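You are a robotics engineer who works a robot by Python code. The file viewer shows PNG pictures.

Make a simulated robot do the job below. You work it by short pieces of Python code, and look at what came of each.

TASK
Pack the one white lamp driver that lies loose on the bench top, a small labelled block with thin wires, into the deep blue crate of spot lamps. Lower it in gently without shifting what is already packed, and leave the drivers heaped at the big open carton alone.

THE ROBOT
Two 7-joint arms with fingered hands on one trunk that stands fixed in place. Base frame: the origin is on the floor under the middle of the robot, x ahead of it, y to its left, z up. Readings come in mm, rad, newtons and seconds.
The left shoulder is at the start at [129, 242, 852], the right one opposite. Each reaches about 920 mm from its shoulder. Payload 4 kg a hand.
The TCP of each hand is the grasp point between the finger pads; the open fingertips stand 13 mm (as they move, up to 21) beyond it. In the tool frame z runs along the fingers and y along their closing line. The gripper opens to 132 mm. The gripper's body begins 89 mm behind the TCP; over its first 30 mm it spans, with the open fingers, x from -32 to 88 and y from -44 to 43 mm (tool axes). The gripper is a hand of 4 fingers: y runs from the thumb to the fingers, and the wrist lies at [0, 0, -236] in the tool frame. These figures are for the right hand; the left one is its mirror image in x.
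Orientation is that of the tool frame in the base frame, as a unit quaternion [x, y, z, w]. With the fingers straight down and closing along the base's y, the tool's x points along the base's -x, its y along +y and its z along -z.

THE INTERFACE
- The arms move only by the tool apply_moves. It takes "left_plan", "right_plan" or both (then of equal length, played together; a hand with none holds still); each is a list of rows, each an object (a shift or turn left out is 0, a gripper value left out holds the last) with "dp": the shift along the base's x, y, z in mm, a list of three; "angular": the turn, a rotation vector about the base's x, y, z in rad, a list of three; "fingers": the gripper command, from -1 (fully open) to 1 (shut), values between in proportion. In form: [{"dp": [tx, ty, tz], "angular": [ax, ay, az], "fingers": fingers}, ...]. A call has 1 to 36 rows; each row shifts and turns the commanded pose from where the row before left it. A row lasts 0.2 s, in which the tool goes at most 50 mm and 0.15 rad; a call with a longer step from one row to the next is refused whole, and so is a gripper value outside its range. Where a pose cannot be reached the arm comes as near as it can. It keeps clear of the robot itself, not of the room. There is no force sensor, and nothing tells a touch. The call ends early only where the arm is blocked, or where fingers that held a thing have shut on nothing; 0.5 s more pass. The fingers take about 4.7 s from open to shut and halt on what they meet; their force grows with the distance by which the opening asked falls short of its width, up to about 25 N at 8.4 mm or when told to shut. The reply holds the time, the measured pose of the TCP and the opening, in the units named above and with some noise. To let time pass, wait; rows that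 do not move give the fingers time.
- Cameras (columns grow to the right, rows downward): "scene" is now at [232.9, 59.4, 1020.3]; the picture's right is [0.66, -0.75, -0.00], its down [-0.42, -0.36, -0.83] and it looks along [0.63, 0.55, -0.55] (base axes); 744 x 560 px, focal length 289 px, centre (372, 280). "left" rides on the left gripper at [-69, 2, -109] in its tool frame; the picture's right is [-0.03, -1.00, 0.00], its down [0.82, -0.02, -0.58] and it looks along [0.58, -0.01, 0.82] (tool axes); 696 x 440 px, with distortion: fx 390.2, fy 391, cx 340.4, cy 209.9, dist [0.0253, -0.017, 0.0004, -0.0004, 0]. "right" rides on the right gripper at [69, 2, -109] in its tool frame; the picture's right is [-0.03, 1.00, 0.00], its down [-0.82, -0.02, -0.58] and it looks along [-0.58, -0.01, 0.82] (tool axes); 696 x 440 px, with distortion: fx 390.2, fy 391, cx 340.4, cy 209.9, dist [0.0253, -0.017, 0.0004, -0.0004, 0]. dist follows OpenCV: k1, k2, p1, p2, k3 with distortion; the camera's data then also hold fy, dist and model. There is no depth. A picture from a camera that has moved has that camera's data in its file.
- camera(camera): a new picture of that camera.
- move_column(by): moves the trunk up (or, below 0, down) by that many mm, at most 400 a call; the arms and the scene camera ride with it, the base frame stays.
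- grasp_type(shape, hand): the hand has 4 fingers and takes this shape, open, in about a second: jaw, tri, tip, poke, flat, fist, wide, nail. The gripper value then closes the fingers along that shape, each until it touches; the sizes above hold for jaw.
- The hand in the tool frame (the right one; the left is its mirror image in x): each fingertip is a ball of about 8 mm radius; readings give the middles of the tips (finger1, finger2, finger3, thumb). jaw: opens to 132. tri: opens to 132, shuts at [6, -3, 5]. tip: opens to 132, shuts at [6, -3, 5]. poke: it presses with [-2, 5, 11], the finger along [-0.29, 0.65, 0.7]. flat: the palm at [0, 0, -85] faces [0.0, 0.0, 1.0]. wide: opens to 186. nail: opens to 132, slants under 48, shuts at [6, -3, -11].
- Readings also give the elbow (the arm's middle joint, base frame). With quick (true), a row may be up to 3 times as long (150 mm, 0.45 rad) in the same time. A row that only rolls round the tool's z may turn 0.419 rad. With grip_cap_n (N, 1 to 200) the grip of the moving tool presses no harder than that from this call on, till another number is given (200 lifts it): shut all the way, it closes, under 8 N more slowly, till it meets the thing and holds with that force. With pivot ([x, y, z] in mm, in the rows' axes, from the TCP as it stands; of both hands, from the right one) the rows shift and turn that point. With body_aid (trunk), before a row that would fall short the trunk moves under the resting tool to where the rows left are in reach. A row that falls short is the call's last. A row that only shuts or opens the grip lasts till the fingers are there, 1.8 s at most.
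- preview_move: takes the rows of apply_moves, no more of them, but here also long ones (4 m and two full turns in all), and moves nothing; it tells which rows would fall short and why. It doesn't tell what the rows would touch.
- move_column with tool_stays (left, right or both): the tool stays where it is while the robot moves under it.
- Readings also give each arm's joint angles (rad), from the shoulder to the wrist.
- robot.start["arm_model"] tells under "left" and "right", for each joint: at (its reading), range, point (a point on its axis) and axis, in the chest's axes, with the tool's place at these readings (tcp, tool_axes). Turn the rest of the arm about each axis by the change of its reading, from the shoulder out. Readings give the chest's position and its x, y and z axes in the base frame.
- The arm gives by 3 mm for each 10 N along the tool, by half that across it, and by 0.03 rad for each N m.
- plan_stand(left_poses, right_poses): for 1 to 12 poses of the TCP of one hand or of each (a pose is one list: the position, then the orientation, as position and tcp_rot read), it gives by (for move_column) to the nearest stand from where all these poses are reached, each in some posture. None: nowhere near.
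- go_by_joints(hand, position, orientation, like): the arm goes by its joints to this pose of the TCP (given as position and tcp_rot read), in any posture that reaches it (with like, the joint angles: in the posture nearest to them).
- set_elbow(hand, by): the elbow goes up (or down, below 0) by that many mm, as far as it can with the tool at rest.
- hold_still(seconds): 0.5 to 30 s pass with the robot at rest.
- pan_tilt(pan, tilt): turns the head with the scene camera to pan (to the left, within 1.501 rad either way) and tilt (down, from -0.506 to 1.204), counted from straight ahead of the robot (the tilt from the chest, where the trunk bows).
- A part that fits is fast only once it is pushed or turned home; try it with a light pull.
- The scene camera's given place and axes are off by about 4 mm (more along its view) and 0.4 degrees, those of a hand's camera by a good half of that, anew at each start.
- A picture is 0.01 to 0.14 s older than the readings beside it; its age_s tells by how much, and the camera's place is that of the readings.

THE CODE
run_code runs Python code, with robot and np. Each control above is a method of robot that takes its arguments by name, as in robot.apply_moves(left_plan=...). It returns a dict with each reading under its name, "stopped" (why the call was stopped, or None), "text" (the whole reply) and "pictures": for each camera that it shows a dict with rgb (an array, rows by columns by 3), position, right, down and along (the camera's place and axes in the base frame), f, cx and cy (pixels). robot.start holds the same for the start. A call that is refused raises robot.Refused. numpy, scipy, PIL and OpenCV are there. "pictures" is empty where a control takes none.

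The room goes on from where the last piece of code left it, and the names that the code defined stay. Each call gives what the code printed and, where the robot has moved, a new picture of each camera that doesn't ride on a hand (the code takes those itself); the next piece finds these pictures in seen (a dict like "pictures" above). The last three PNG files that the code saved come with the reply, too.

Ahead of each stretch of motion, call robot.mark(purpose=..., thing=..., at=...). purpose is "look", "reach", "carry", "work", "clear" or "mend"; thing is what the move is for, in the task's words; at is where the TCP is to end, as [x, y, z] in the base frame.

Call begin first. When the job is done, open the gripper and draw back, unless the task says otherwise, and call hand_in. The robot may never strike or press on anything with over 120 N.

Request:
begin()

```text
The code runs in /workdir/runs/start0.
t: 0.0
left_position: [330.7, 387.5, 1045.6]
left_tcp_rot: [0.0, 1.0, 0.001, -0.001]
left_gripper_width: 132.0
left_shape: jaw
left_fingertips: [[-17.9, 73.7, 4.0], [17.5, 73.7, 5.1], [18.1, -73.8, 5.0], [-17.2, -74.0, 4.9]]
left_joint angles: [0.812, 2.445, 0.281, 1.689, -0.55, 2.011, -1.246]
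left_elbow: [56.5, 459.8, 1119.2]
right_position: [470.7, 14.3, 1021.8]
right_tcp_rot: [0.0, 1.0, -0.001, -0.001]
right_gripper_width: 131.8
right_shape: jaw
right_fingertips: [[18.1, 74.1, 5.0], [-17.8, 73.7, 4.7], [-17.3, -73.8, 5.0], [18.1, -74.2, 5.0]]
right_joint angles: [2.786, 0.131, -1.408, 1.229, 2.272, -2.011, -0.243]
right_elbow: [380.3, -258.5, 1106.2]
trunk travel left (down, up): [-86.0, 669.0]
chest position: [110.4, 0.3, 858.7]
chest axes: [[0.9045, -0.0001, -0.4265], [0.0, 1.0, 0.0], [0.4265, 0.0, 0.9045]]
head pan, tilt: [0.721, 0.585]
at 0 s; pictures: scene
```

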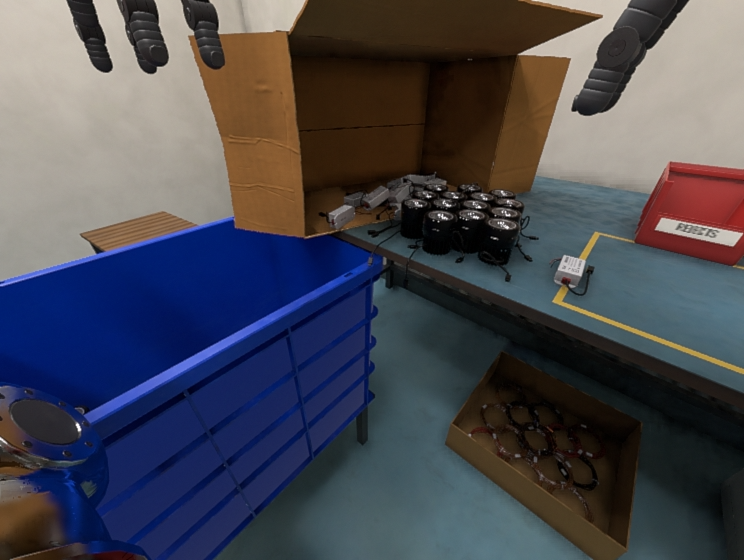

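```python
from PIL import Image
import cv2, json
print(robot.start.keys())
print(robot.start['arm_model'])
P={}
for c in ['scene','left','right']:
    r=robot.camera(camera=c)
    p=r['pictures'][c]; P[c]=p
    print(c,{k:v for k,v in p.items() if k!='rgb'})
    im=Image.fromarray(p['rgb']); im=im.resize((im.width*2,im.height*2),Image.LANCZOS); im.save(c+'.png')
```

```text
dict_keys(['stopped', 'text', 't', 'left_position', 'left_tcp_rot', 'left_gripper_width', 'left_shape', 'left_fingertips', 'left_joint angles', 'left_elbow', 'right_position', 'right_tcp_rot', 'right_gripper_width', 'right_shape', 'right_fingertips', 'right_joint angles', 'right_elbow', 'trunk travel left (down, up)', 'chest position', 'chest axes', 'head pan, tilt', 'pictures', 'arm_model'])
{'left': {'at': [0.81071, 2.44573, 0.2817, 1.68948, -0.54995, 2.01097, -1.24686], 'range': [[-1.15192, 2.96706], [-0.40143, 2.56563], [-2.56563, 2.56563], [0.03491, 2.51327], [-2.86234, 2.86234], [-2.00713, 2.00713], [-3.00197, 3.00197]], 'point': [[18.5, 170.4, 1.1], [18.5, 242.3, 1.1], [-40.5, 310.3, 57.2], [-162.0, 462.4, 213.2], [-115.0, 451.2, 310.8], [16.8, 387.3, 477.6], [40.3, 387.3, 427.8]], 'axis': [[0.0, -1.0, 0.0], [0.6882, 0.0, 0.7255], [0.5569, -0.641, -0.5283], [0.638, 0.7373, -0.222], [-0.594, 0.2878, -0.7512], [0.2879, 0.948, 0.1356], [-0.4265, 0.0002, 0.9045]], 'slides': [False, False, False, False, False, False, False], 'tcp': [117.6, 387.3, 263.8], 'tool_axes': [[-0.9045, 0.0, -0.4265], [0.0, 1.0, -0.0002], [0.4265, -0.0002, -0.9045]]}, 'right': {'at': [2.78485, 0.13038, -1.40778, 1.22889, 2.27312, -2.01114, -0.24225], 'range': [[-1.15192, 2.96706], [-0.40143, 2.56563], [-2.56563, 2.56563], [0.03491, 2.51327], [-2.86234, 2.86234], [-2.00713, 2.00713], [-3.00197, 3.00197]], 'point': [[18.6, -170.5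, 1.1], [18.6, -242.4, 1.1], [55.2, -256.2, 99.7], [137.4, -258.2, 335.2], [150.0, -180.4, 410.3], [153.3, 14.5, 516.4], [176.7, 14.5, 466.7]], 'axis': [[0.0, -1.0, 0.0], [0.9374, 0.0, -0.3483], [0.3454, -0.13, 0.9294], [-0.9323, -0.1609, 0.324], [0.0145, 0.8782, 0.4781], [0.8781, -0.2399, 0.414], [0.4264, 0.0, -0.9045]], 'slides': [False, False, False, False, False, False, False], 'tcp': [254.0, 14.5, 302.6], 'tool_axes': [[-0.9045, 0.0001, -0.4264], [0.0, 1.0, 0.0001], [0.4264, 0.0, -0.9045]]}}
scene {'position': array([ 232.9,   59.4, 1020.3]), 'right': array([ 6.602e-01, -7.510e-01, -6.000e-04]), 'down': array([-0.4152, -0.3643, -0.8336]), 'along': array([ 0.6259,  0.5507, -0.5523]), 'f': 289.3, 'cx': 372.0, 'cy': 280.0, 'age_s': 0.038}
left {'position': array([ 401.6,  389.8, 1156.5]), 'right': array([ 2.500e-02, -9.997e-01, -2.000e-04]), 'down': array([-0.8168, -0.0206,  0.5765]), 'along': array([-0.5763, -0.0142, -0.8171]), 'f': 390.2, 'cx': 340.4, 'cy': 209.9, 'fy': 391.0, 'dist': array([ 0.0253, -0.017 ,  0.0004, -0.0004,  0.    ]), 'model': 'radial', 'age_s': 0.037}
right {'position': array([ 401.5,   17.2, 1130.6]), 'right': array([ 2.540e-02,  9.997e-01, -8.000e-04]), 'down': array([ 0.8172, -0.0203,  0.576 ]), 'along': array([ 0.5758, -0.0152, -0.8174]), 'f': 390.2, 'cx': 340.4, 'cy': 209.9, 'fy': 391.0, 'dist': array([ 0.0253, -0.017 ,  0.0004, -0.0004,  0.    ]), 'model': 'radial', 'age_s': 0.032}
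at 0 s; pictures: scene.png, left.png, right.png
```

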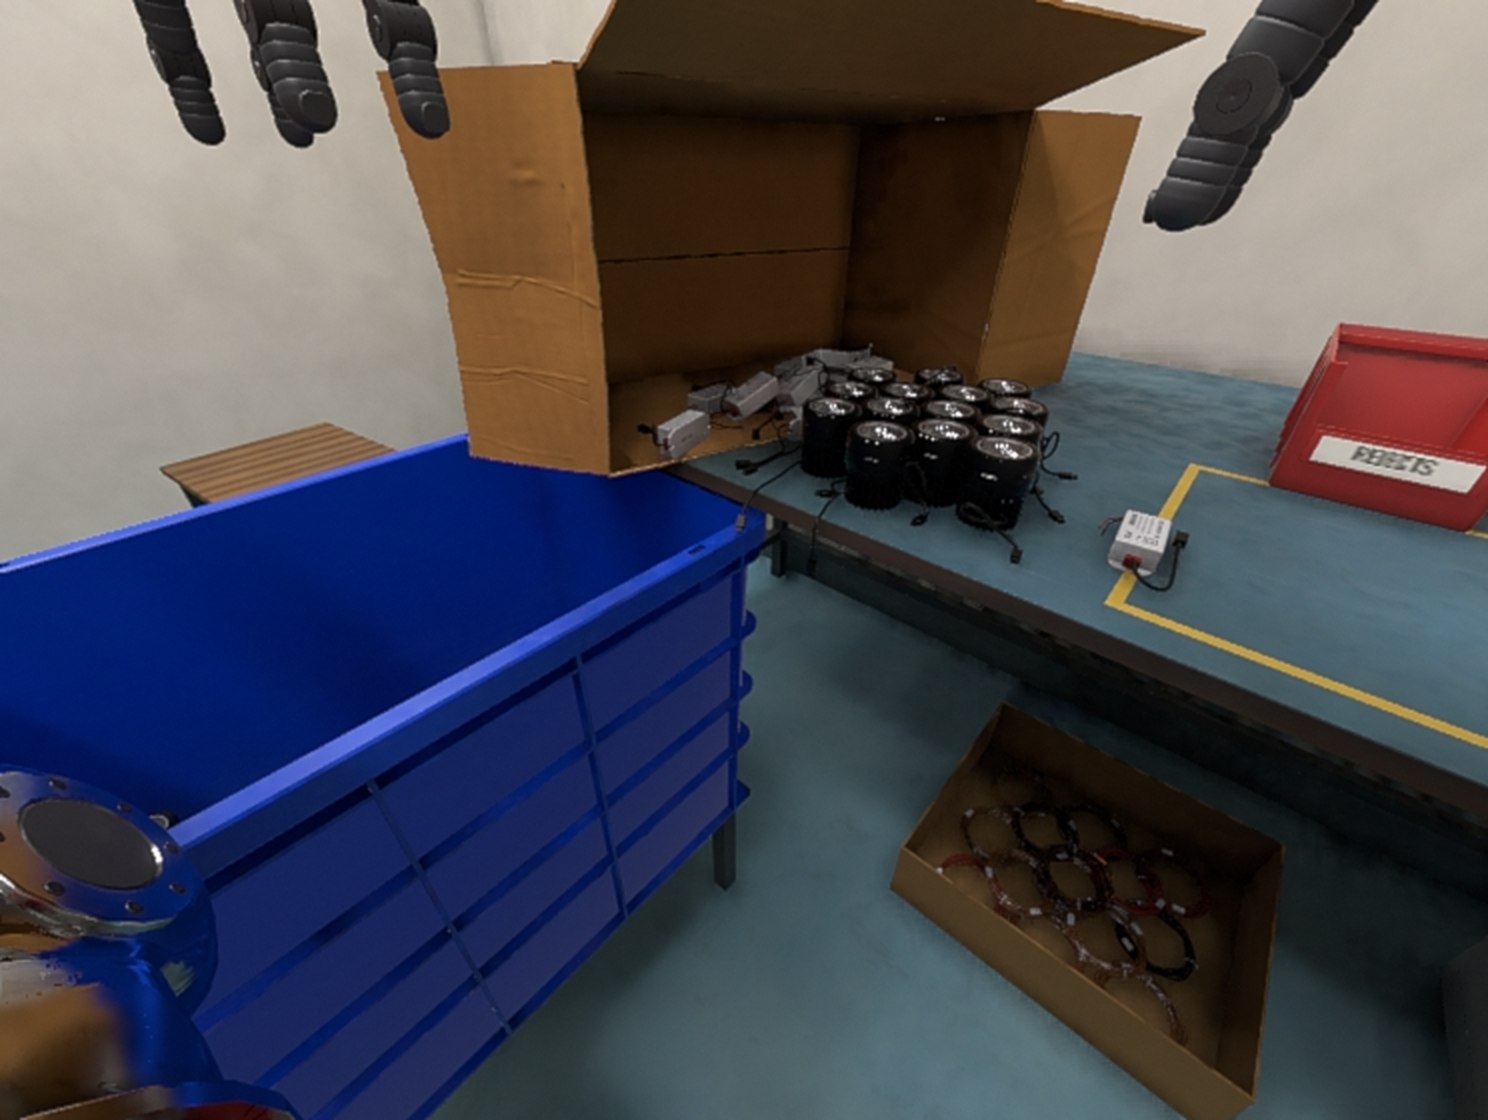

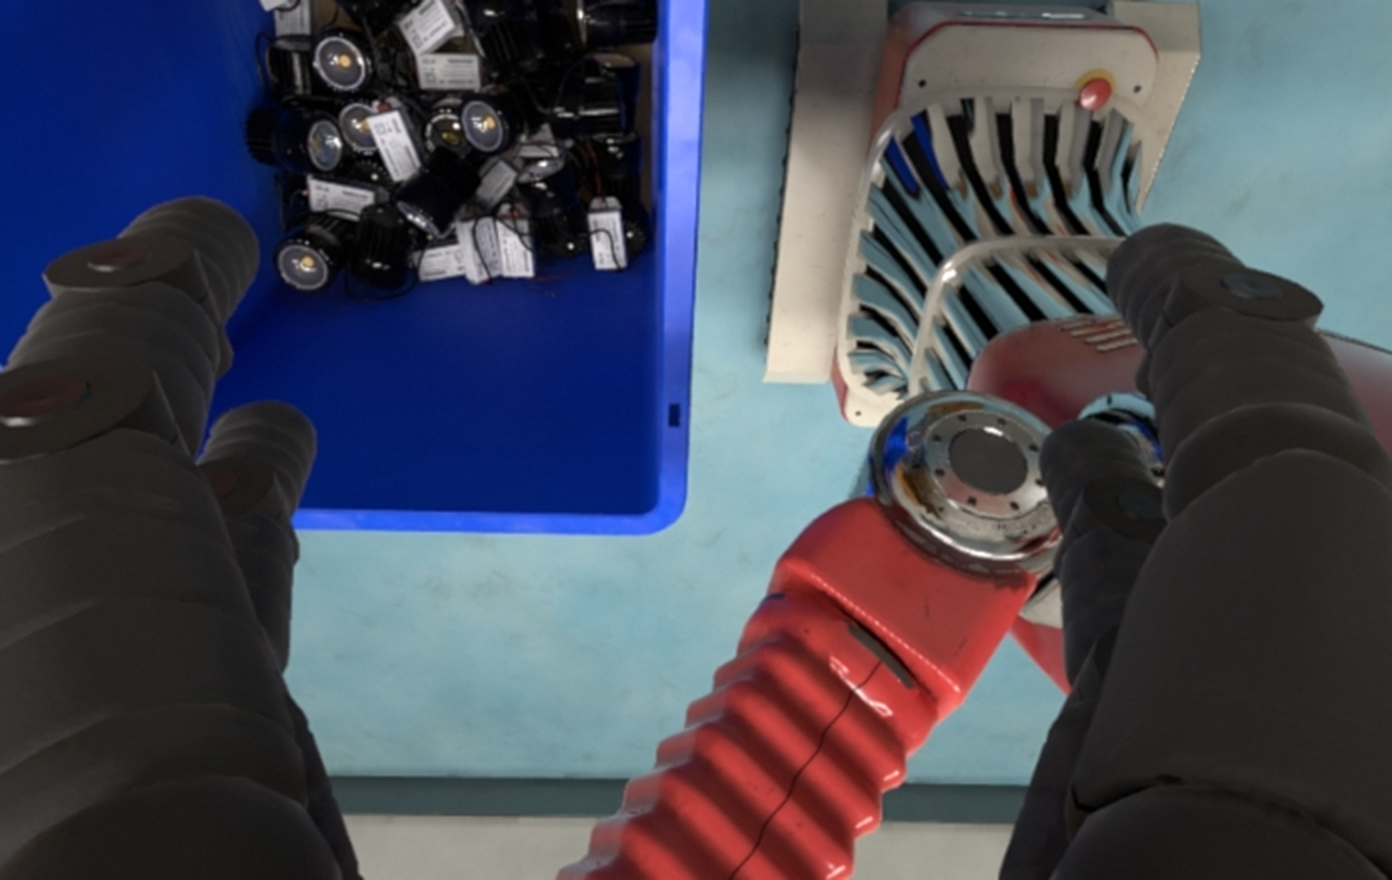

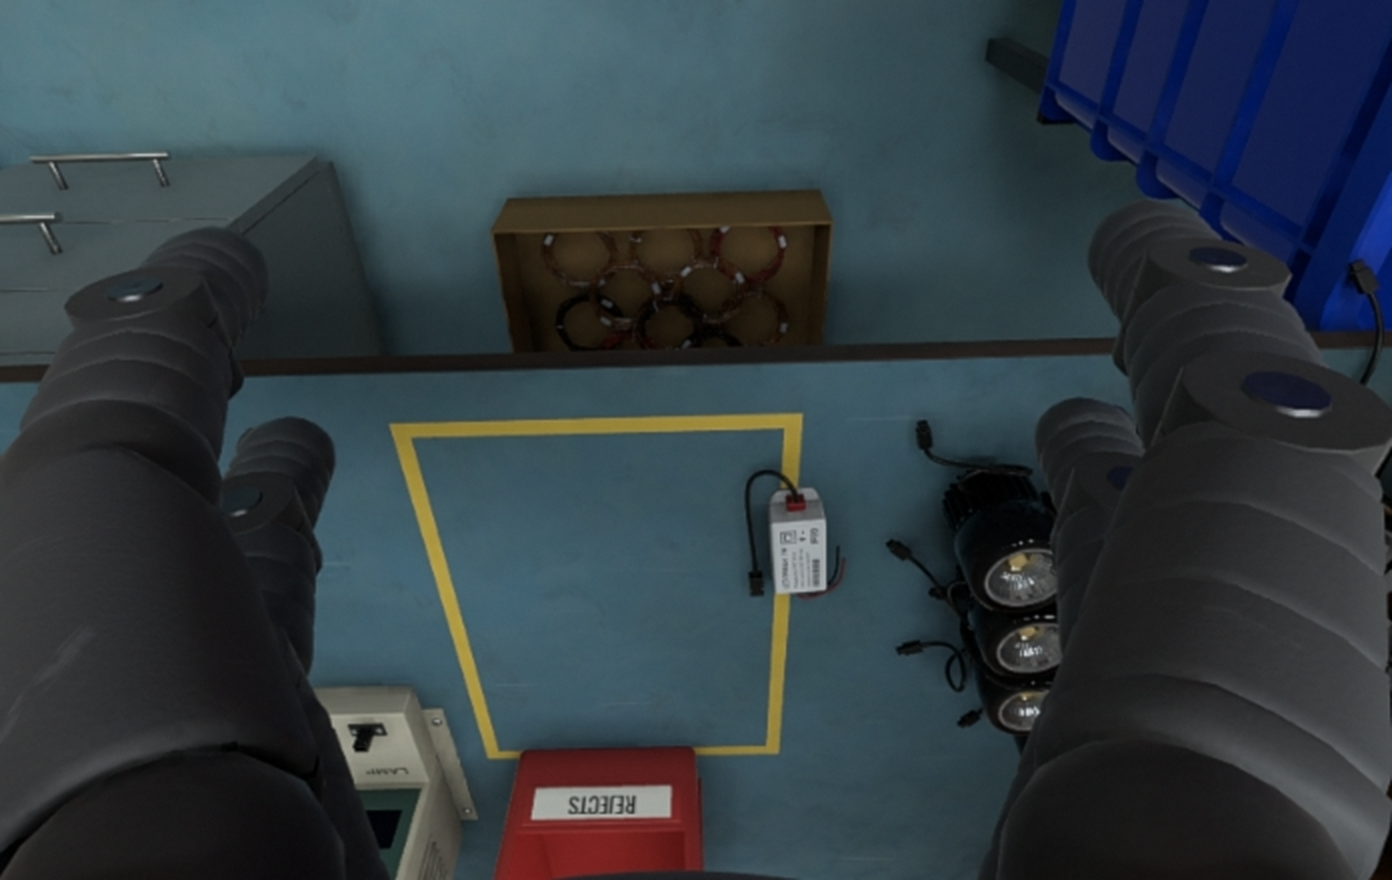

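```python
def ray(p,u,v):
    if 'dist' in p:
        K=np.array([[p['f'],0,p['cx']],[0,p['fy'],p['cy']],[0,0,1.]])
        x,y=cv2.undistortPoints(np.array([[[u,v]]],float),K,np.array(p['dist'],float))[0,0]
    else:
        x,y=(u-p['cx'])/p['f'],(v-p['cy'])/p['f']
    d=np.array(p['along'])+x*np.array(p['right'])+y*np.array(p['down'])
    return np.array(p['position'],float),d/np.linalg.norm(d)
def tri(*obs):
    A=np.zeros((3,3));b=np.zeros(3);R=[ray(*o) for o in obs]
    for o,d in R:
        M=np.eye(3)-np.outer(d,d);A+=M;b+=M@o
    X=np.linalg.solve(A,b)
    return X.round(1),[round(float(np.linalg.norm(np.cross(X-o,d))),1) for o,d in R]
def onz(p,u,v,z):
    o,d=ray(p,u,v);return (o+d*(z-o[2])/d[2]).round(1)
def proj(p,X):
    X=np.atleast_2d(np.array(X,float))-p['position']
    c=np.stack([X@p['right'],X@p['down'],X@p['along']],1)
    K=np.array([[p['f'],0,p['cx']],[0,p.get('fy',p['f']),p['cy']],[0,0,1.]])
    uv,_=cv2.projectPoints(c,np.zeros(3),np.zeros(3),K,np.array(p.get('dist',np.zeros(5)),float))
    return uv[:,0]
from PIL import ImageDraw
def crop(p,box,s,name,step=10,gain=1.0):
    a=p['rgb'].astype(float)/255
    a=(a**(1/gain)*255).astype(np.uint8)
    im=Image.fromarray(a).crop(box);im=im.resize((im.width*s,im.height*s),Image.BICUBIC)
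    d=ImageDraw.Draw(im)
    for u in range((box[0]//step+1)*step,box[2],step):
        x=(u-box[0]+.5)*s;d.line([x,0,x,8],fill='yellow');d.text((x+2,8),str(u),fill='yellow')
    for v in range((box[1]//step+1)*step,box[3],step):
        y=(v-box[1]+.5)*s;d.line([0,y,8,y],fill='yellow');d.text((10,y-4),str(v),fill='yellow')
    im.save(name)
S,L,Rr=P['scene'],P['left'],P['right']
print(tri((S,552.3,300.8),(Rr,401,206.3)),tri((S,594.8,231.8),(Rr,389.3,376.3)))
crop(S,(530,225,620,315),10,'a.png');crop(Rr,(350,195,450,315),8,'b.png');crop(L,(110,0,360,170),5,'c.png',gain=1.5)
```

```text
(array([659.1,  81.8, 760.8]), [1.6, 1.6]) (array([1007.8,   82. ,  754.3]), [1.4, 1.4])
at 0 s; pictures: a.png, b.png, c.png
```

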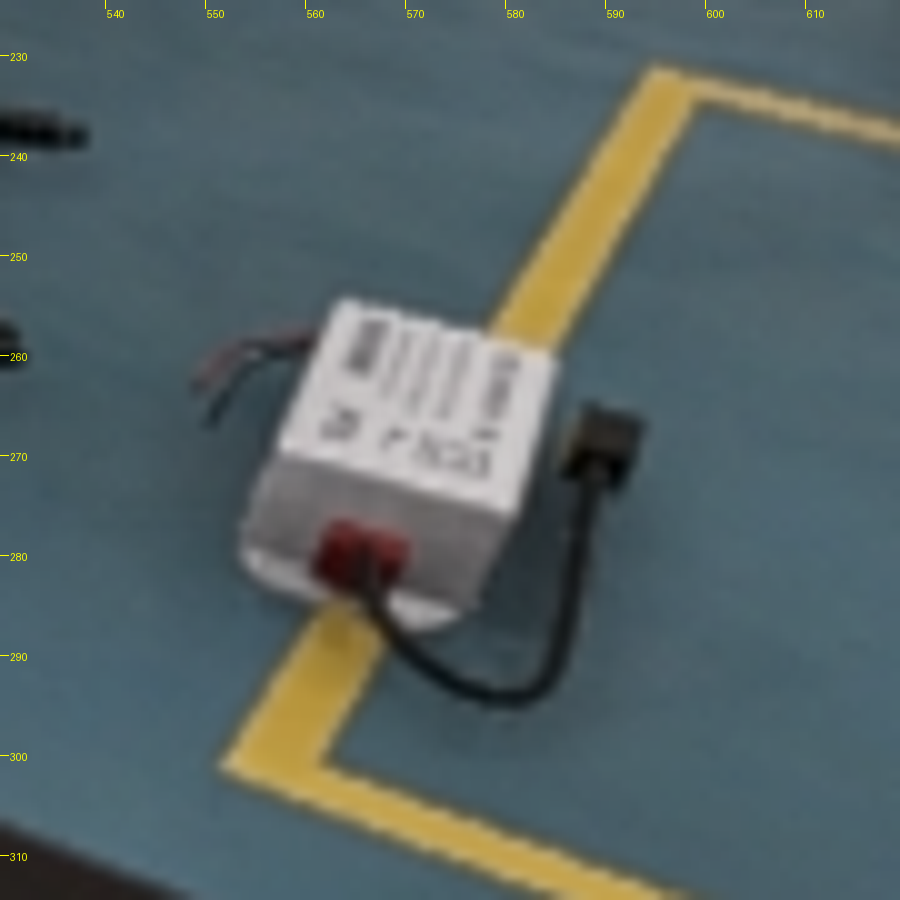

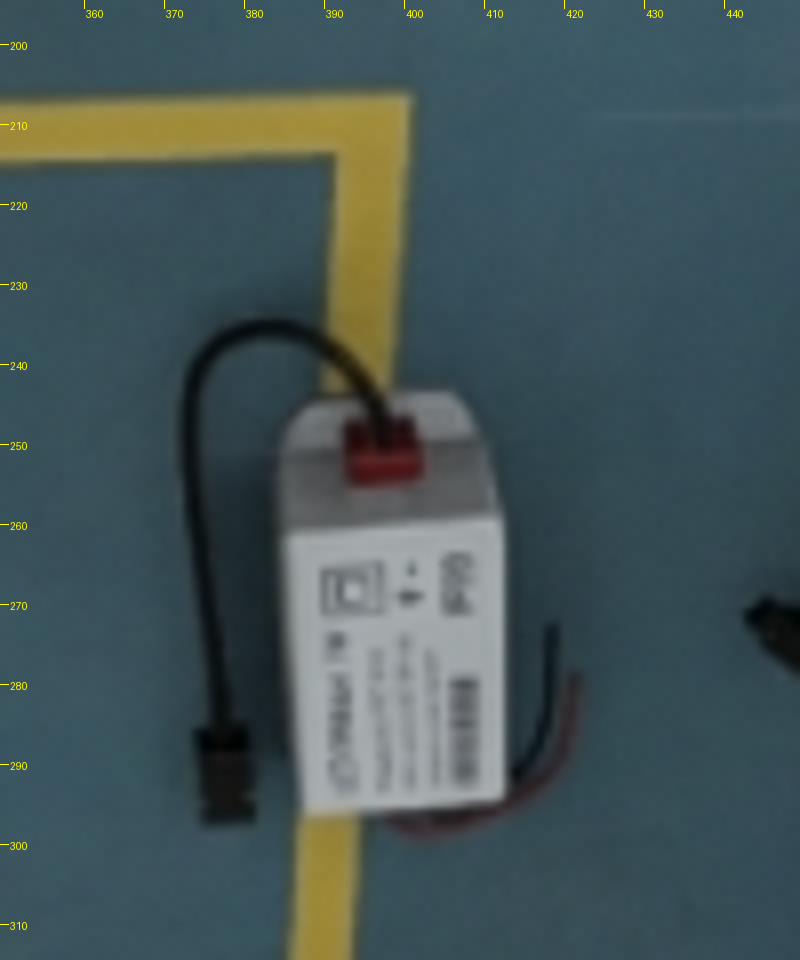

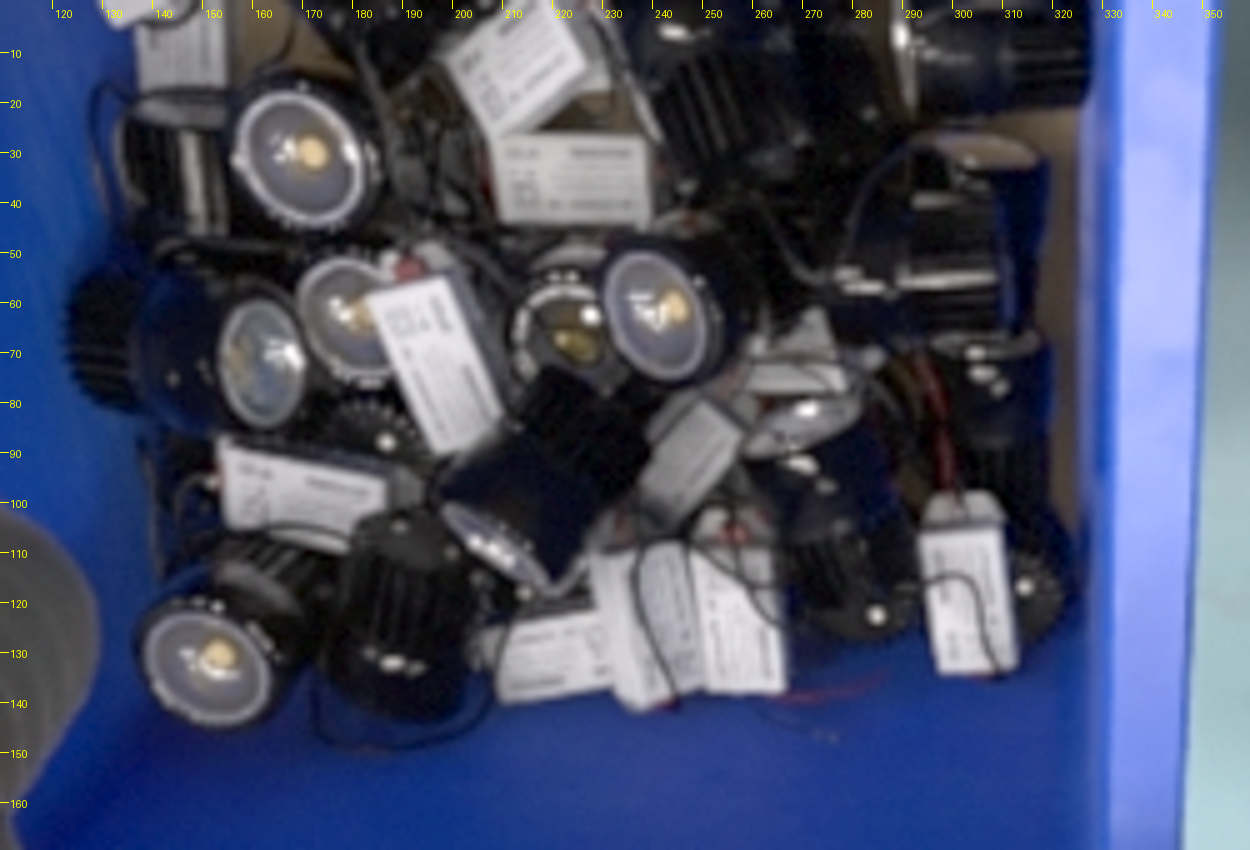

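```python
cs=[((557.5,269.3),(412.3,259)),((580.7,276),(385.2,261.2)),((585.2,259.7),(387.4,296.3)),((563.5,254.2),(412.7,294.4))]
for a,b in cs: print(tri((S,*a),(Rr,*b)), onz(Rr,*b,782))
print('plug',tri((S,590,268),(Rr,377.5,292)))
print('yellow',tri((S,551.4,301.3),(Rr,400.9,206.1)),tri((S,561.5,301),(Rr,391.5,213.6)))
print('bottom',tri((S,553.6,279),(Rr,410,249.5)),tri((S,576.5,285.5),(Rr,384.3,251.5)))
# crate rim
for z in [700,740,780,820]:
    print(z,'L outer right',onz(L,353,0,z),onz(L,343,245,z),'inner',onz(L,333,0,z),onz(L,329,245,z),'back',onz(L,160,264,z),onz(L,310,267,z))
    print('   S near inner',onz(S,85,414,z),onz(S,360,264,z),'far',onz(S,0,286,z),onz(S,233,219,z))
crop(S,(280,190,460,330),6,'a.png',step=20,gain=1.3)
crop(Rr,(480,0,696,200),5,'b.png',step=20,gain=1.6)
```

```text
(array([723.5,  96.5, 779.5]), [1.0, 1.0]) [720.9  95.  782. ]
(array([727.4,  64.4, 778.4]), [1.3, 1.3]) [723.7  62.7 782. ]
(array([787.4,  69.4, 779.9]), [1.1, 1.1]) [784.8  68.  782. ]
(array([784.2, 101.7, 780.3]), [0.9, 0.9]) [782.  100.3 782. ]
plug (array([796.2,  58.1, 764.1]), [1.2, 1.2])
yellow (array([660.4,  82.3, 758.5]), [1.9, 1.9]) (array([670.5,  71.6, 758.9]), [1.6, 1.6])
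bottom (array([725.1,  96.6, 760.3]), [0.9, 0.9]) (array([726.9,  64.5, 761.2]), [0.8, 0.8])
700 L outer right [345.1 375.4 700. ] [ 14.2 376.3 700. ] inner [344.6 396.1 700. ] [ 13.7 397.6 700. ] back [-31.6 663.7 700. ] [-32.8 427.5 700. ]
   S near inner [157.3 444.3 700. ] [626.2 440.3 700. ] far [102.5 909.  700. ] [570.2 900.8 700. ]
740 L outer right [350.  376.7 740. ] [ 48.2 377.4 740. ] inner [349.6 395.6 740. ] [ 47.7 397.  740. ] back [  6.3 639.7 740. ] [  5.3 424.2 740. ]
   S near inner [166.7 396.2 740. ] [577.1 392.8 740. ] far [118.8 802.9 740. ] [528.1 795.7 740. ]
780 L outer right [355.  377.9 780. ] [ 82.1 378.6 780. ] inner [354.6 395.  780. ] [ 81.7 396.3 780. ] back [ 44.3 615.7 780. ] [ 43.4 420.9 780. ]
   S near inner [176.2 348.2 780. ] [527.9 345.2 780. ] far [135.  696.8 780. ] [486.  690.6 780. ]
820 L outer right [359.9 379.2 820. ] [116.1 379.8 820. ] inner [359.6 394.4 820. ] [115.7 395.6 820. ] back [ 82.2 591.7 820. ] [ 81.4 417.6 820. ]
   S near inner [185.6 300.1 820. ] [478.8 297.6 820. ] far [151.3 590.7 820. ] [443.8 585.6 820. ]
at 0 s; pictures: a.png, b.png
```

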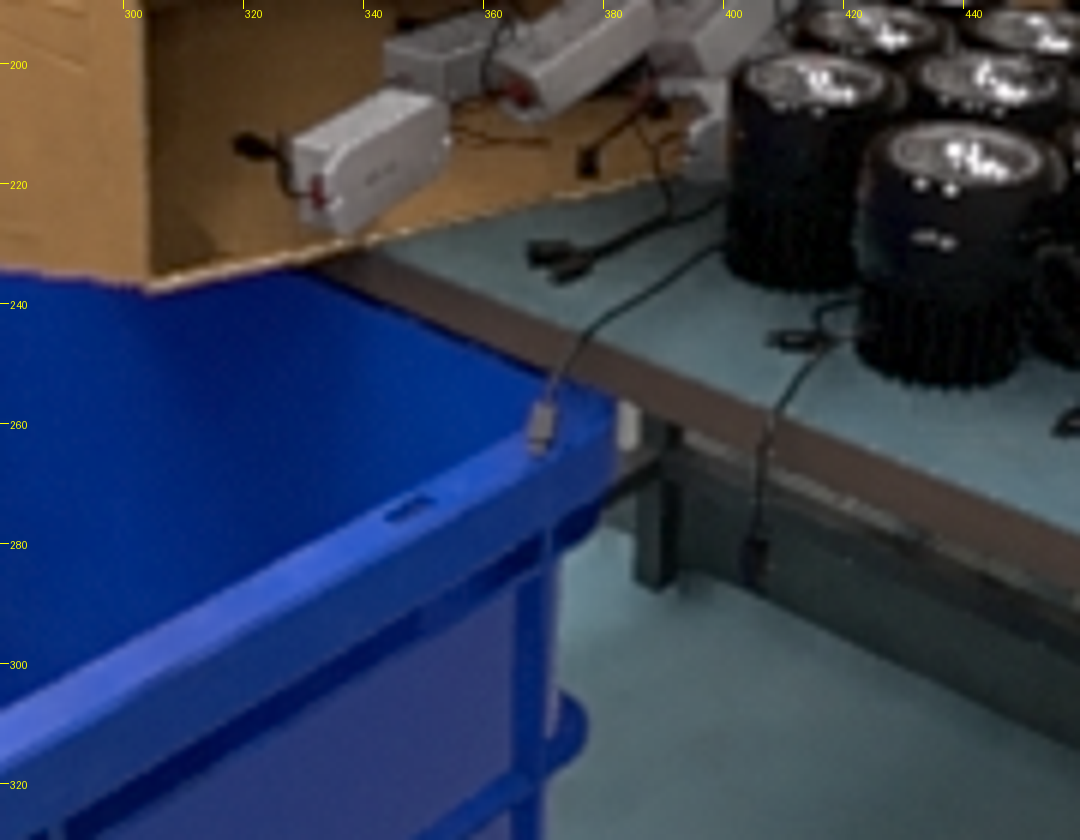

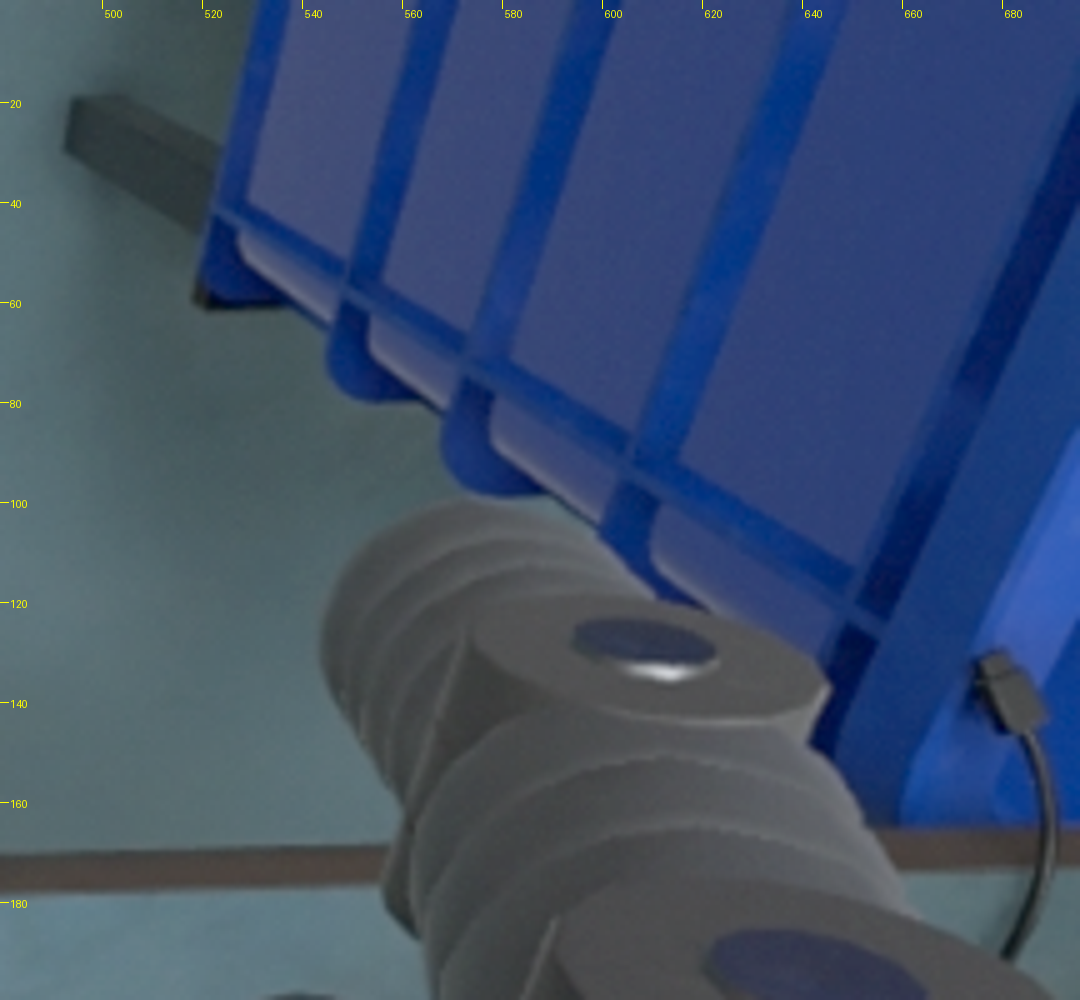

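```python
from scipy.spatial.transform import Rotation as Rot
def above(p,u,v,xy):
    o,d=ray(p,u,v);t=((np.array(xy[:2])-o[:2])@d[:2])/(d[:2]@d[:2]);return (o+t*d).round()
a=onz(S,304,237,760);b=onz(S,235,228,760);c=onz(S,490,195,760);e=onz(S,531,191,760)
print('carton corner',a,above(S,289,33,a),'flap',b,above(S,189,36,b),'right',c,above(S,517,55,c),e,above(S,570,58,e))
for z in [1100,1150,1200,1250]: print(z,onz(S,601,16,z),onz(S,305,0,z))
print('lamps',onz(S,495,262,759),onz(S,436,253,759),above(S,503,228,onz(S,495,258,759)))
R0=Rot.from_quat([0,1,0,0])
for tilt in [0,10,20]:
    Rg=Rot.from_euler('z',4.9,degrees=True)*Rot.from_euler('y',-tilt,degrees=True)*R0
    print(tilt,Rg.apply([0,0,1]))
    print(robot.plan_stand(left_poses=[[755,83,776,*Rg.as_quat()],[745,83,860,*Rg.as_quat()]])['text'])
print(robot.plan_stand(left_poses=[[300,600,330,0,1,0,0],[300,600,850,0,1,0,0]])['text'])
```

```text
carton corner [556.5 534.3 760. ] [ 573.  522. 1089.] flap [483.9 688.4 760. ] [ 495.  684. 1091.] right [1093.6  356.8  760. ] [1090.  366. 1084.] [1214.1  279.1  760. ] [1214.  282. 1081.]
1100 [ 818.4  170.1 1100. ] [ 506.7  396.6 1100. ]
1150 [1185.7  239.5 1150. ] [ 678.5  608.1 1150. ]
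1200 [1552.9  308.9 1200. ] [ 850.3  819.6 1200. ]
1250 [1920.2  378.3 1250. ] [1022.1 1031.1 1250. ]
lamps [719.5 192.  759. ] [679.2 289.8 759. ] [734. 198. 818.]
0 [ 0.  0. -1.]
by: None
10 [ 0.17301355  0.01483249 -0.98480775]
by: 0.0
20 [ 0.34077016  0.02921431 -0.93969262]
by: 0.0
by: 0.0
at 0 s; pictures: scene
```

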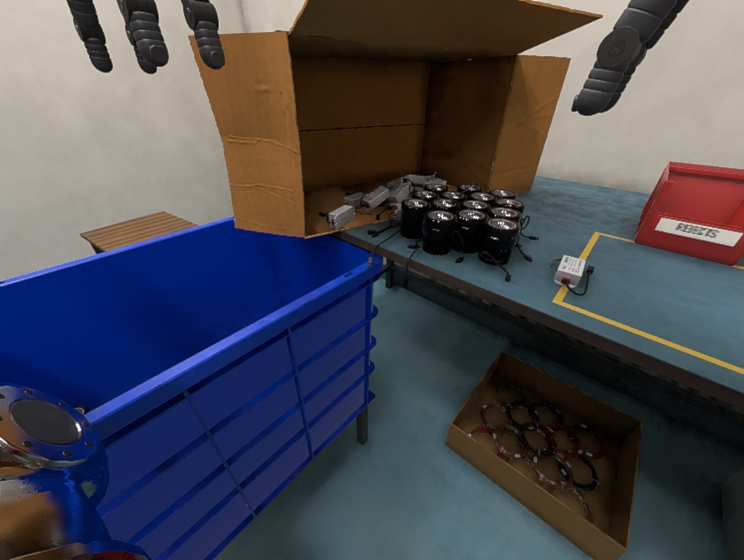

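```python
from scipy.interpolate import CubicSpline, PchipInterpolator
from scipy.spatial.transform import Slerp
def path(pts,rots,step=35,astep=0.1,fing=None,ease=True,n=None):
    pts=np.array(pts,float)
    s=np.r_[0,np.cumsum(np.maximum(np.linalg.norm(np.diff(pts,axis=0),axis=1),1e-3))]
    f=PchipInterpolator(s,pts);sl=Slerp(s,Rot.concatenate(rots))
    for m in ([n] if n else range(1,200)):
        t=np.linspace(0,1,m+1)
        if ease: t=0.5*t+0.5*(3*t**2-2*t**3)
        ss=np.clip(t*s[-1],0,s[-1]);X=f(ss);Q=sl(ss)
        dp=np.diff(X,axis=0);da=(Q[1:]*Q[:-1].inv()).as_rotvec()
        if np.linalg.norm(dp,axis=1).max()<=step and np.linalg.norm(da,axis=1).max()<=astep:break
    rows=[{'dp':a.tolist(),'angular':b.tolist()} for a,b in zip(dp,da)]
    if fing is not None:
        for r in rows:r['fingers']=fing
    return rows
def RG(yaw,tilt): return Rot.from_euler('z',yaw,degrees=True)*Rot.from_euler('y',-tilt,degrees=True)*R0
st=robot.start
for tilt in [3,5,7,10]:
    print(tilt,robot.plan_stand(left_poses=[[753,83,780,*RG(4.9,tilt).as_quat()]])['text'])
    rows=path([st['left_position'],[450,240,960],[690,95,870],[753,83,780]],[R0,RG(2,6),RG(4.9,tilt+4),RG(4.9,tilt)])
    r=robot.preview_move(left_plan=rows);print(len(rows),r['text'])
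```

```text
3 by: None
24 left hand would fall short: row 14, 15, 16, 17, 18, 19, 20, 21, 22, 24 (row 14: joint 2 at its end (1 is at the shoulder); short by 19.0 mm and 0.0 rad; another posture of the arm reaches the last pose; with body_aid the robot looks for a place from which the rows are in reach)
left fingertips at the last pose, as now bent (base frame): [[765.0, 158.0, 777.0], [729.0, 155.0, 776.0], [742.0, 8.0, 776.0], [777.0, 11.0, 777.0]]
5 by: 0.0
24 left hand would fall short: row 14, 15, 16, 17, 18, 19, 20, 21, 23 (row 14: joint 2 at its end (1 is at the shoulder); short by 16.0 mm and 0.0 rad; another posture of the arm reaches the last pose; with body_aid the robot looks for a place from which the rows are in reach)
left fingertips at the last pose, as now bent (base frame): [[765.0, 158.0, 778.0], [729.0, 155.0, 775.0], [742.0, 8.0, 775.0], [778.0, 11.0, 778.0]]
7 by: 0.0
24 left hand would fall short: row 14, 15, 16, 17, 18, 19, 20, 21, 23 (row 14: joint 2 at its end (1 is at the shoulder); short by 13.0 mm and 0.0 rad; another posture of the arm reaches the last pose; with body_aid the robot looks for a place from which the rows are in reach)
left fingertips at the last pose, as now bent (base frame): [[765.0, 158.0, 779.0], [729.0, 155.0, 774.0], [742.0, 8.0, 774.0], [778.0, 11.0, 779.0]]
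10 by: 0.0
24 left hand would fall short: row 14, 15, 16, 17, 18, 19, 20, 21, 23 (row 14: joint 2 at its end (1 is at the shoulder); short by 9.0 mm and 0.0 rad; another posture of the arm reaches the last pose; with body_aid the robot looks for a place from which the rows are in reach)
left fingertips at the last pose, as now bent (base frame): [[765.0, 158.0, 780.0], [730.0, 155.0, 773.0], [742.0, 8.0, 773.0], [778.0, 11.0, 780.0]]
at 0 s; pictures: scene
```

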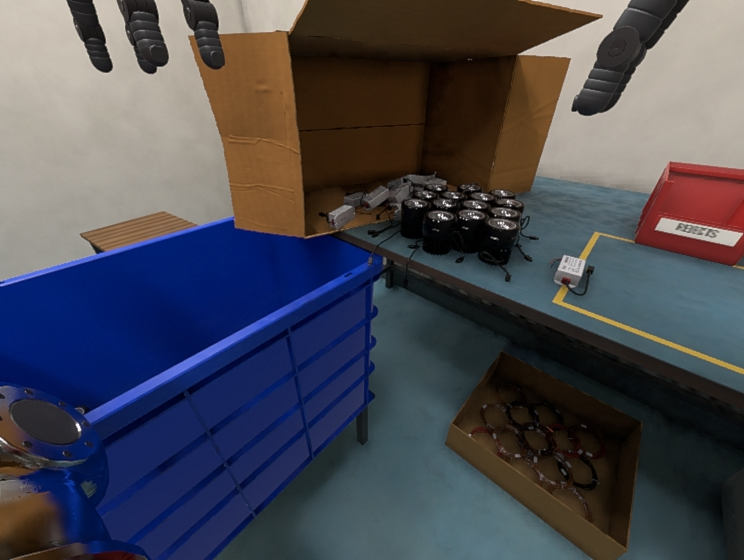

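```python
from scipy.optimize import least_squares
AM=robot.start['arm_model']
def fk(q,side='left',s=None):
    s=s or st
    m=AM[side];C=np.array(s['chest axes']).T;c=np.array(s['chest position'])
    R=np.eye(3);t=np.zeros(3);pts=[]
    for i in range(7):
        p=np.array(m['point'][i]);a=np.array(m['axis'][i]);a=a/np.linalg.norm(a)
        pts.append(c+C@(R@p+t))
        Ri=cv2.Rodrigues(a*(q[i]-m['at'][i]))[0]
        t=R@(p-Ri@p)+t;R=R@Ri
    return c+C@(R@np.array(m['tcp'])+t),C@R@np.array(m['tool_axes']).T,np.array(pts)
q0=np.array(st['left_joint angles'])
np.set_printoptions(suppress=True,precision=2,linewidth=160)
print(fk(q0));print(fk(st['right_joint angles'],'right')[2])
lo,hi=np.array(AM['left']['range']).T
def ik(X,Rg,qi,w=0.0,side='left'):
    M=Rg.as_matrix()
    def res(q):
        p,R,_=fk(q,side);return np.r_[p-X,300*Rot.from_matrix(R@M.T).as_rotvec(),w*(q-qi)]
    r=least_squares(res,np.clip(qi,lo+1e-3,hi-1e-3),bounds=(lo,hi),max_nfev=60)
    return r.x,np.linalg.norm(r.fun[:6])
rng=np.random.default_rng(0)
for X,Rg in [([753,83,780],RG(4.9,8)),([300,600,350],RG(0,0))]:
    sol=[]
    for k in range(40):
        q,e=ik(np.array(X),Rg,rng.uniform(lo,hi))
        if e<1 and q[5]>0:sol.append(q)
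    for q in sorted(sol,key=lambda q:q[1]):print(q,fk(q)[2][3].round())
    print()
```

```text
(array([ 329.12,  387.86, 1047.31]), array([[-1., -0.,  0.],
       [-0.,  1., -0.],
       [-0., -0., -1.]]), array([[ 127.6 ,  170.7 ,  851.8 ],
       [ 127.6 ,  242.6 ,  851.8 ],
       [  98.08,  310.66,  927.63],
       [  54.52,  462.93, 1120.38],
       [ 138.58,  451.84, 1188.72],
       [ 328.85,  388.12, 1283.68],
       [ 328.94,  388.06, 1228.61]]))
[[ 127.69 -170.2   851.76]
 [ 127.69 -242.1   851.76]
 [ 202.76 -255.97  925.42]
 [ 377.35 -258.13 1103.56]
 [ 420.75 -180.37 1166.18]
 [ 468.98   14.49 1260.84]
 [ 469.06   14.49 1205.9 ]]
[ 2.03  0.11 -0.98  0.93 -2.05  1.95 -0.8 ] [482. 257. 875.]
[ 2.13  0.16 -1.23  0.93 -1.81  1.84 -0.75] [478. 271. 903.]
[ 2.14  0.17 -1.26  0.93 -1.78  1.82 -0.75] [477. 272. 907.]
[ 2.15  0.17 -1.27  0.93 -1.76  1.81 -0.75] [477. 273. 909.]
[ 2.41  0.17 -1.86  0.93 -1.23  1.54 -0.77] [457. 273. 980.]
[ 2.38  0.17 -1.81  0.93 -1.28  1.56 -0.76] [459. 275. 974.]
[ 2.19  0.18 -1.38  0.93 -1.66  1.76 -0.74] [474. 276. 922.]
[ 2.25  0.19 -1.5   0.93 -1.55  1.7  -0.74] [470. 278. 937.]

[ 0.76  0.03  1.34  1.78  2.82  1.87 -3.  ] [245. 284. 519.]
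[ 0.75  0.03  1.34  1.78  2.83  1.87 -2.99] [242. 284. 518.]
[1.46 0.09 1.96 1.78 2.19 1.4  2.68] [419. 303. 658.]
[1.74 0.25 2.2  1.78 1.98 1.1  2.5 ] [447. 354. 745.]
[1.9  0.37 2.33 1.78 1.87 0.91 2.42] [444. 392. 795.]
[1.95 0.42 2.37 1.78 1.84 0.84 2.39] [440. 406. 811.]
[-0.48  1.02  0.48  1.78 -2.02  1.17 -1.64] [  7. 552. 726.]
[ 0.76  1.69 -1.34  1.78 -1.68  0.55 -1.41] [130. 597. 867.]
[ 1.3   1.69 -1.82  1.78 -1.72  0.62 -1.42] [112. 597. 855.]
[ 1.41  1.7  -1.92  1.78 -1.73  0.63 -1.43] [108. 597. 852.]
[ 1.51  1.7  -2.    1.78 -1.74  0.65 -1.43] [105. 597. 850.]
[ 1.56  1.71 -2.05  1.78 -1.74  0.66 -1.43] [103. 597. 848.]
[ 0.1   1.75 -0.79  1.78 -1.61  0.43 -1.39] [162. 594. 884.]
[-0.12  1.8  -0.64  1.78 -1.56  0.36 -1.38] [182. 591. 892.]
[-0.26  1.86 -0.56  1.78 -1.5   0.29 -1.39] [202. 586. 899.]
[-0.32  1.89 -0.53  1.78 -1.46  0.25 -1.4 ] [212. 584. 902.]
[-0.32  1.89 -0.53  1.78 -1.46  0.25 -1.4 ] [213. 584. 902.]
[-0.33  1.89 -0.53  1.78 -1.46  0.25 -1.41] [213. 583. 902.]
at 0 s; pictures: none, as the robot has not moved
```

```python
qg,e=ik(np.array([753,83,780]),RG(4.9,8),np.array([2.25,0.19,-1.5,0.93,-1.55,1.7,-0.74]))
def show(qa,qb,n=10):
    for t in np.linspace(0,1,n+1):
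        q=qa+(qb-qa)*t;p,R,pts=fk(q);print(round(t,2),'tcp',p.round(),'z',R[:,2],'x',R[:,0],'wr',pts[5].round(),'el',pts[3].round())
for X,Rg in [([700,90,860],RG(4.9,12)),([450,280,900],RG(0,5)),([400,400,860],RG(0,0))]:
    q,e=ik(np.array(X),Rg,np.array([2.0,0.9,-1.0,1.6,-1.3,1.8,-1.0]),w=1);print(X,q,e);show(q0,q)
```

```text
[700, 90, 860] [ 2.27  0.28 -1.27  1.2  -1.65  1.89 -0.58] 0.005140932717703919
0.0 tcp [ 329.  388. 1047.] z [ 0. -0. -1.] x [-1. -0. -0.] wr [ 329.  388. 1284.] el [  55.  463. 1120.]
0.1 tcp [ 335.  461. 1020.] z [ 0.11 -0.17 -0.98] x [-0.98 -0.16 -0.08] wr [ 309.  501. 1251.] el [  45.  520. 1058.]
0.2 tcp [357. 513. 972.] z [ 0.17 -0.32 -0.93] x [-0.96 -0.28 -0.08] wr [ 315.  589. 1192.] el [ 59. 563. 989.]
0.3 tcp [397. 537. 915.] z [ 0.19 -0.44 -0.88] x [-0.94 -0.35 -0.03] wr [ 351.  641. 1122.] el [ 95. 589. 925.]
0.4 tcp [453. 528. 862.] z [ 0.17 -0.53 -0.83] x [-0.93 -0.36  0.04] wr [ 413.  654. 1059.] el [150. 596. 872.]
0.5 tcp [518. 489. 823.] z [ 0.12 -0.57 -0.81] x [-0.94 -0.33  0.1 ] wr [ 490.  625. 1014.] el [217. 586. 837.]
0.6 tcp [580. 425. 801.] z [ 0.05 -0.56 -0.82] x [-0.95 -0.28  0.13] wr [568. 559. 996.] el [289. 557. 824.]
0.7 tcp [633. 345. 797.] z [ 0.   -0.49 -0.87] x [-0.97 -0.22  0.12] wr [ 632.  462. 1003.] el [356. 513. 833.]
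0.8 tcp [670. 257. 809.] z [-0.   -0.37 -0.93] x [-0.98 -0.18  0.07] wr [ 670.  344. 1029.] el [411. 456. 861.]
0.9 tcp [692. 171. 830.] z [ 0.07 -0.19 -0.98] x [-0.99 -0.13 -0.04] wr [ 676.  215. 1062.] el [447. 388. 903.]
1.0 tcp [700.  90. 860.] z [ 0.21  0.02 -0.98] x [-0.97 -0.08 -0.21] wr [ 651.   86. 1091.] el [461. 313. 951.]
[450, 280, 900] [ 2.59  1.03 -1.36  2.02 -1.03  2.01 -0.44] 0.006928378493741955
0.0 tcp [ 329.  388. 1047.] z [ 0. -0. -1.] x [-1. -0. -0.] wr [ 329.  388. 1284.] el [  55.  463. 1120.]
0.1 tcp [ 311.  435. 1021.] z [ 0.06 -0.12 -0.99] x [-0.99 -0.13 -0.04] wr [ 297.  464. 1255.] el [  29.  503. 1072.]
0.2 tcp [305. 465. 986.] z [ 0.09 -0.24 -0.97] x [-0.98 -0.22 -0.04] wr [ 283.  521. 1214.] el [  20.  537. 1019.]
0.3 tcp [312. 478. 948.] z [ 0.1  -0.34 -0.94] x [-0.97 -0.25 -0.02] wr [ 288.  557. 1169.] el [ 30. 564. 967.]
0.4 tcp [331. 474. 914.] z [ 0.09 -0.41 -0.91] x [-0.97 -0.25  0.01] wr [ 310.  571. 1129.] el [ 55. 583. 923.]
0.5 tcp [358. 456. 890.] z [ 0.06 -0.45 -0.89] x [-0.98 -0.21  0.04] wr [ 343.  561. 1101.] el [ 94. 594. 890.]
0.6 tcp [386. 426. 877.] z [ 0.03 -0.44 -0.9 ] x [-0.99 -0.16  0.05] wr [ 380.  531. 1089.] el [141. 597. 874.]
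0.7 tcp [411. 389. 874.] z [-0.   -0.39 -0.92] x [-0.99 -0.1   0.04] wr [ 411.  482. 1091.] el [190. 591. 875.]
0.8 tcp [430. 350. 878.] z [-0.01 -0.3  -0.95] x [-1.   -0.05  0.02] wr [ 432.  421. 1104.] el [236. 578. 893.]
0.9 tcp [443. 312. 888.] z [ 0.02 -0.17 -0.99] x [-1.   -0.02 -0.02] wr [ 438.  351. 1121.] el [273. 558. 926.]
1.0 tcp [450. 280. 900.] z [ 0.09 -0.   -1.  ] x [-1.    0.   -0.09] wr [ 429.  280. 1135.] el [297. 531. 971.]
[400, 400, 860] [ 2.97  1.37 -1.85  2.1  -1.05  2.01 -0.75] 19.385539755126455
0.0 tcp [ 329.  388. 1047.] z [ 0. -0. -1.] x [-1. -0. -0.] wr [ 329.  388. 1284.] el [  55.  463. 1120.]
0.1 tcp [ 301.  441. 1022.] z [ 0.06 -0.1  -0.99] x [-0.99 -0.14 -0.04] wr [ 287.  465. 1256.] el [  16.  496. 1074.]
0.2 tcp [284. 477. 983.] z [ 0.1  -0.21 -0.97] x [-0.97 -0.24 -0.05] wr [ 261.  526. 1213.] el [  -5.  525. 1022.]
0.3 tcp [282. 496. 940.] z [ 0.11 -0.31 -0.95] x [-0.96 -0.28 -0.03] wr [ 256.  568. 1164.] el [ -8. 549. 969.]
0.4 tcp [294. 499. 899.] z [ 0.11 -0.38 -0.92] x [-0.96 -0.27  0.  ] wr [ 269.  589. 1117.] el [  6. 569. 922.]
0.5 tcp [316. 488. 867.] z [ 0.08 -0.43 -0.9 ] x [-0.97 -0.23  0.02] wr [ 297.  589. 1080.] el [ 34. 583. 885.]
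0.6 tcp [341. 468. 846.] z [ 0.04 -0.43 -0.9 ] x [-0.99 -0.17  0.04] wr [ 332.  569. 1060.] el [ 70. 593. 863.]
0.7 tcp [366. 443. 836.] z [ 0.01 -0.39 -0.92] x [-0.99 -0.1   0.04] wr [ 365.  535. 1054.] el [110. 597. 857.]
0.8 tcp [386. 419. 834.] z [-0.01 -0.3  -0.95] x [-1.   -0.04  0.03] wr [ 389.  490. 1060.] el [146. 597. 868.]
0.9 tcp [401. 400. 840.] z [-0.01 -0.17 -0.98] x [-1.   -0.01  0.01] wr [ 403.  441. 1072.] el [175. 592. 892.]
1.0 tcp [410. 389. 850.] z [ 0.02 -0.02 -1.  ] x [-1.   -0.   -0.02] wr [ 405.  394. 1086.] el [191. 584. 927.]
at 0 s; pictures: none, as the robot has not moved
```

```python
for X,Rg in [([430,320,890],RG(0,14)),([440,300,880],RG(-5,15)),([420,330,880],RG(0,12))]:
    q,e=ik(np.array(X),Rg,np.array([2.2,1.0,-1.3,2.0,-1.1,1.8,-0.7]),w=1);print(X,q,e);show(q0,q,8)
```

```text
[430, 320, 890] [ 2.52  1.21 -1.2   2.18 -1.11  2.01 -0.49] 0.0023547670451463283
0.0 tcp [ 329.  388. 1047.] z [ 0. -0. -1.] x [-1. -0. -0.] wr [ 329.  388. 1284.] el [  55.  463. 1120.]
0.12 tcp [ 306.  439. 1015.] z [ 0.06 -0.11 -0.99] x [-0.99 -0.15 -0.05] wr [ 291.  465. 1249.] el [  23.  506. 1065.]
0.25 tcp [300. 469. 971.] z [ 0.1  -0.21 -0.97] x [-0.97 -0.23 -0.05] wr [ 276.  518. 1201.] el [  15.  543. 1005.]
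0.38 tcp [311. 476. 928.] z [ 0.11 -0.28 -0.95] x [-0.97 -0.26 -0.04] wr [ 284.  543. 1153.] el [ 30. 570. 948.]
0.5 tcp [335. 463. 895.] z [ 0.11 -0.32 -0.94] x [-0.97 -0.24 -0.03] wr [ 309.  540. 1117.] el [ 65. 588. 904.]
0.62 tcp [366. 435. 876.] z [ 0.11 -0.32 -0.94] x [-0.98 -0.19 -0.05] wr [ 340.  510. 1099.] el [113. 596. 879.]
0.75 tcp [394. 398. 871.] z [ 0.12 -0.26 -0.96] x [-0.99 -0.12 -0.09] wr [ 366.  459. 1097.] el [166. 595. 876.]
0.88 tcp [416. 358. 877.] z [ 0.16 -0.15 -0.98] x [-0.99 -0.06 -0.15] wr [ 378.  393. 1107.] el [216. 584. 896.]
1.0 tcp [430. 320. 890.] z [ 0.24 -0.   -0.97] x [-0.97  0.   -0.24] wr [ 373.  320. 1119.] el [254. 564. 935.]
[440, 300, 880] [ 2.45  1.18 -1.16  2.2  -1.14  1.96 -0.53] 0.0017075686476349344
0.0 tcp [ 329.  388. 1047.] z [ 0. -0. -1.] x [-1. -0. -0.] wr [ 329.  388. 1284.] el [  55.  463. 1120.]
0.12 tcp [ 309.  439. 1013.] z [ 0.06 -0.11 -0.99] x [-0.99 -0.14 -0.05] wr [ 295.  464. 1247.] el [  26.  507. 1065.]
0.25 tcp [305. 467. 968.] z [ 0.1  -0.2  -0.97] x [-0.98 -0.21 -0.05] wr [ 282.  515. 1199.] el [  19.  544. 1005.]
0.38 tcp [319. 473. 925.] z [ 0.11 -0.28 -0.95] x [-0.97 -0.23 -0.05] wr [ 292.  539. 1150.] el [ 36. 572. 949.]
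0.5 tcp [345. 458. 891.] z [ 0.11 -0.32 -0.94] x [-0.98 -0.21 -0.05] wr [ 318.  533. 1113.] el [ 72. 589. 904.]
0.62 tcp [376. 427. 871.] z [ 0.11 -0.31 -0.94] x [-0.99 -0.15 -0.07] wr [ 350.  501. 1094.] el [121. 597. 879.]
0.75 tcp [405. 386. 865.] z [ 0.13 -0.26 -0.96] x [-0.99 -0.07 -0.11] wr [ 375.  448. 1091.] el [176. 594. 875.]
0.88 tcp [426. 342. 869.] z [ 0.17 -0.16 -0.97] x [-0.98  0.01 -0.17] wr [ 386.  380. 1099.] el [228. 581. 893.]
1.0 tcp [440. 300. 880.] z [ 0.26 -0.02 -0.97] x [-0.96  0.08 -0.26] wr [ 379.  305. 1108.] el [269. 558. 931.]
[420, 330, 880] [ 2.54  1.26 -1.24  2.19 -1.09  2.01 -0.51] 0.003132142046299486
0.0 tcp [ 329.  388. 1047.] z [ 0. -0. -1.] x [-1. -0. -0.] wr [ 329.  388. 1284.] el [  55.  463. 1120.]
0.12 tcp [ 305.  439. 1014.] z [ 0.06 -0.11 -0.99] x [-0.99 -0.15 -0.04] wr [ 291.  464. 1249.] el [  22.  505. 1066.]
0.25 tcp [297. 469. 971.] z [ 0.09 -0.2  -0.97] x [-0.97 -0.23 -0.05] wr [ 274.  517. 1201.] el [  12.  541. 1006.]
0.38 tcp [306. 476. 927.] z [ 0.11 -0.28 -0.95] x [-0.97 -0.26 -0.03] wr [ 281.  543. 1153.] el [ 25. 568. 950.]
0.5 tcp [329. 464. 893.] z [ 0.1  -0.32 -0.94] x [-0.97 -0.24 -0.02] wr [ 305.  541. 1115.] el [ 57. 586. 905.]
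0.62 tcp [357. 438. 872.] z [ 0.09 -0.32 -0.94] x [-0.98 -0.19 -0.03] wr [ 336.  513. 1095.] el [103. 596. 879.]
0.75 tcp [385. 402. 865.] z [ 0.1  -0.26 -0.96] x [-0.99 -0.12 -0.07] wr [ 362.  464. 1092.] el [155. 596. 875.]
0.88 tcp [406. 364. 869.] z [ 0.13 -0.15 -0.98] x [-0.99 -0.06 -0.13] wr [ 374.  400. 1100.] el [204. 587. 892.]
1.0 tcp [420. 330. 880.] z [ 0.21 -0.   -0.98] x [-0.98  0.   -0.21] wr [ 371.  330. 1111.] el [241. 570. 929.]
at 0 s; pictures: none, as the robot has not moved
```

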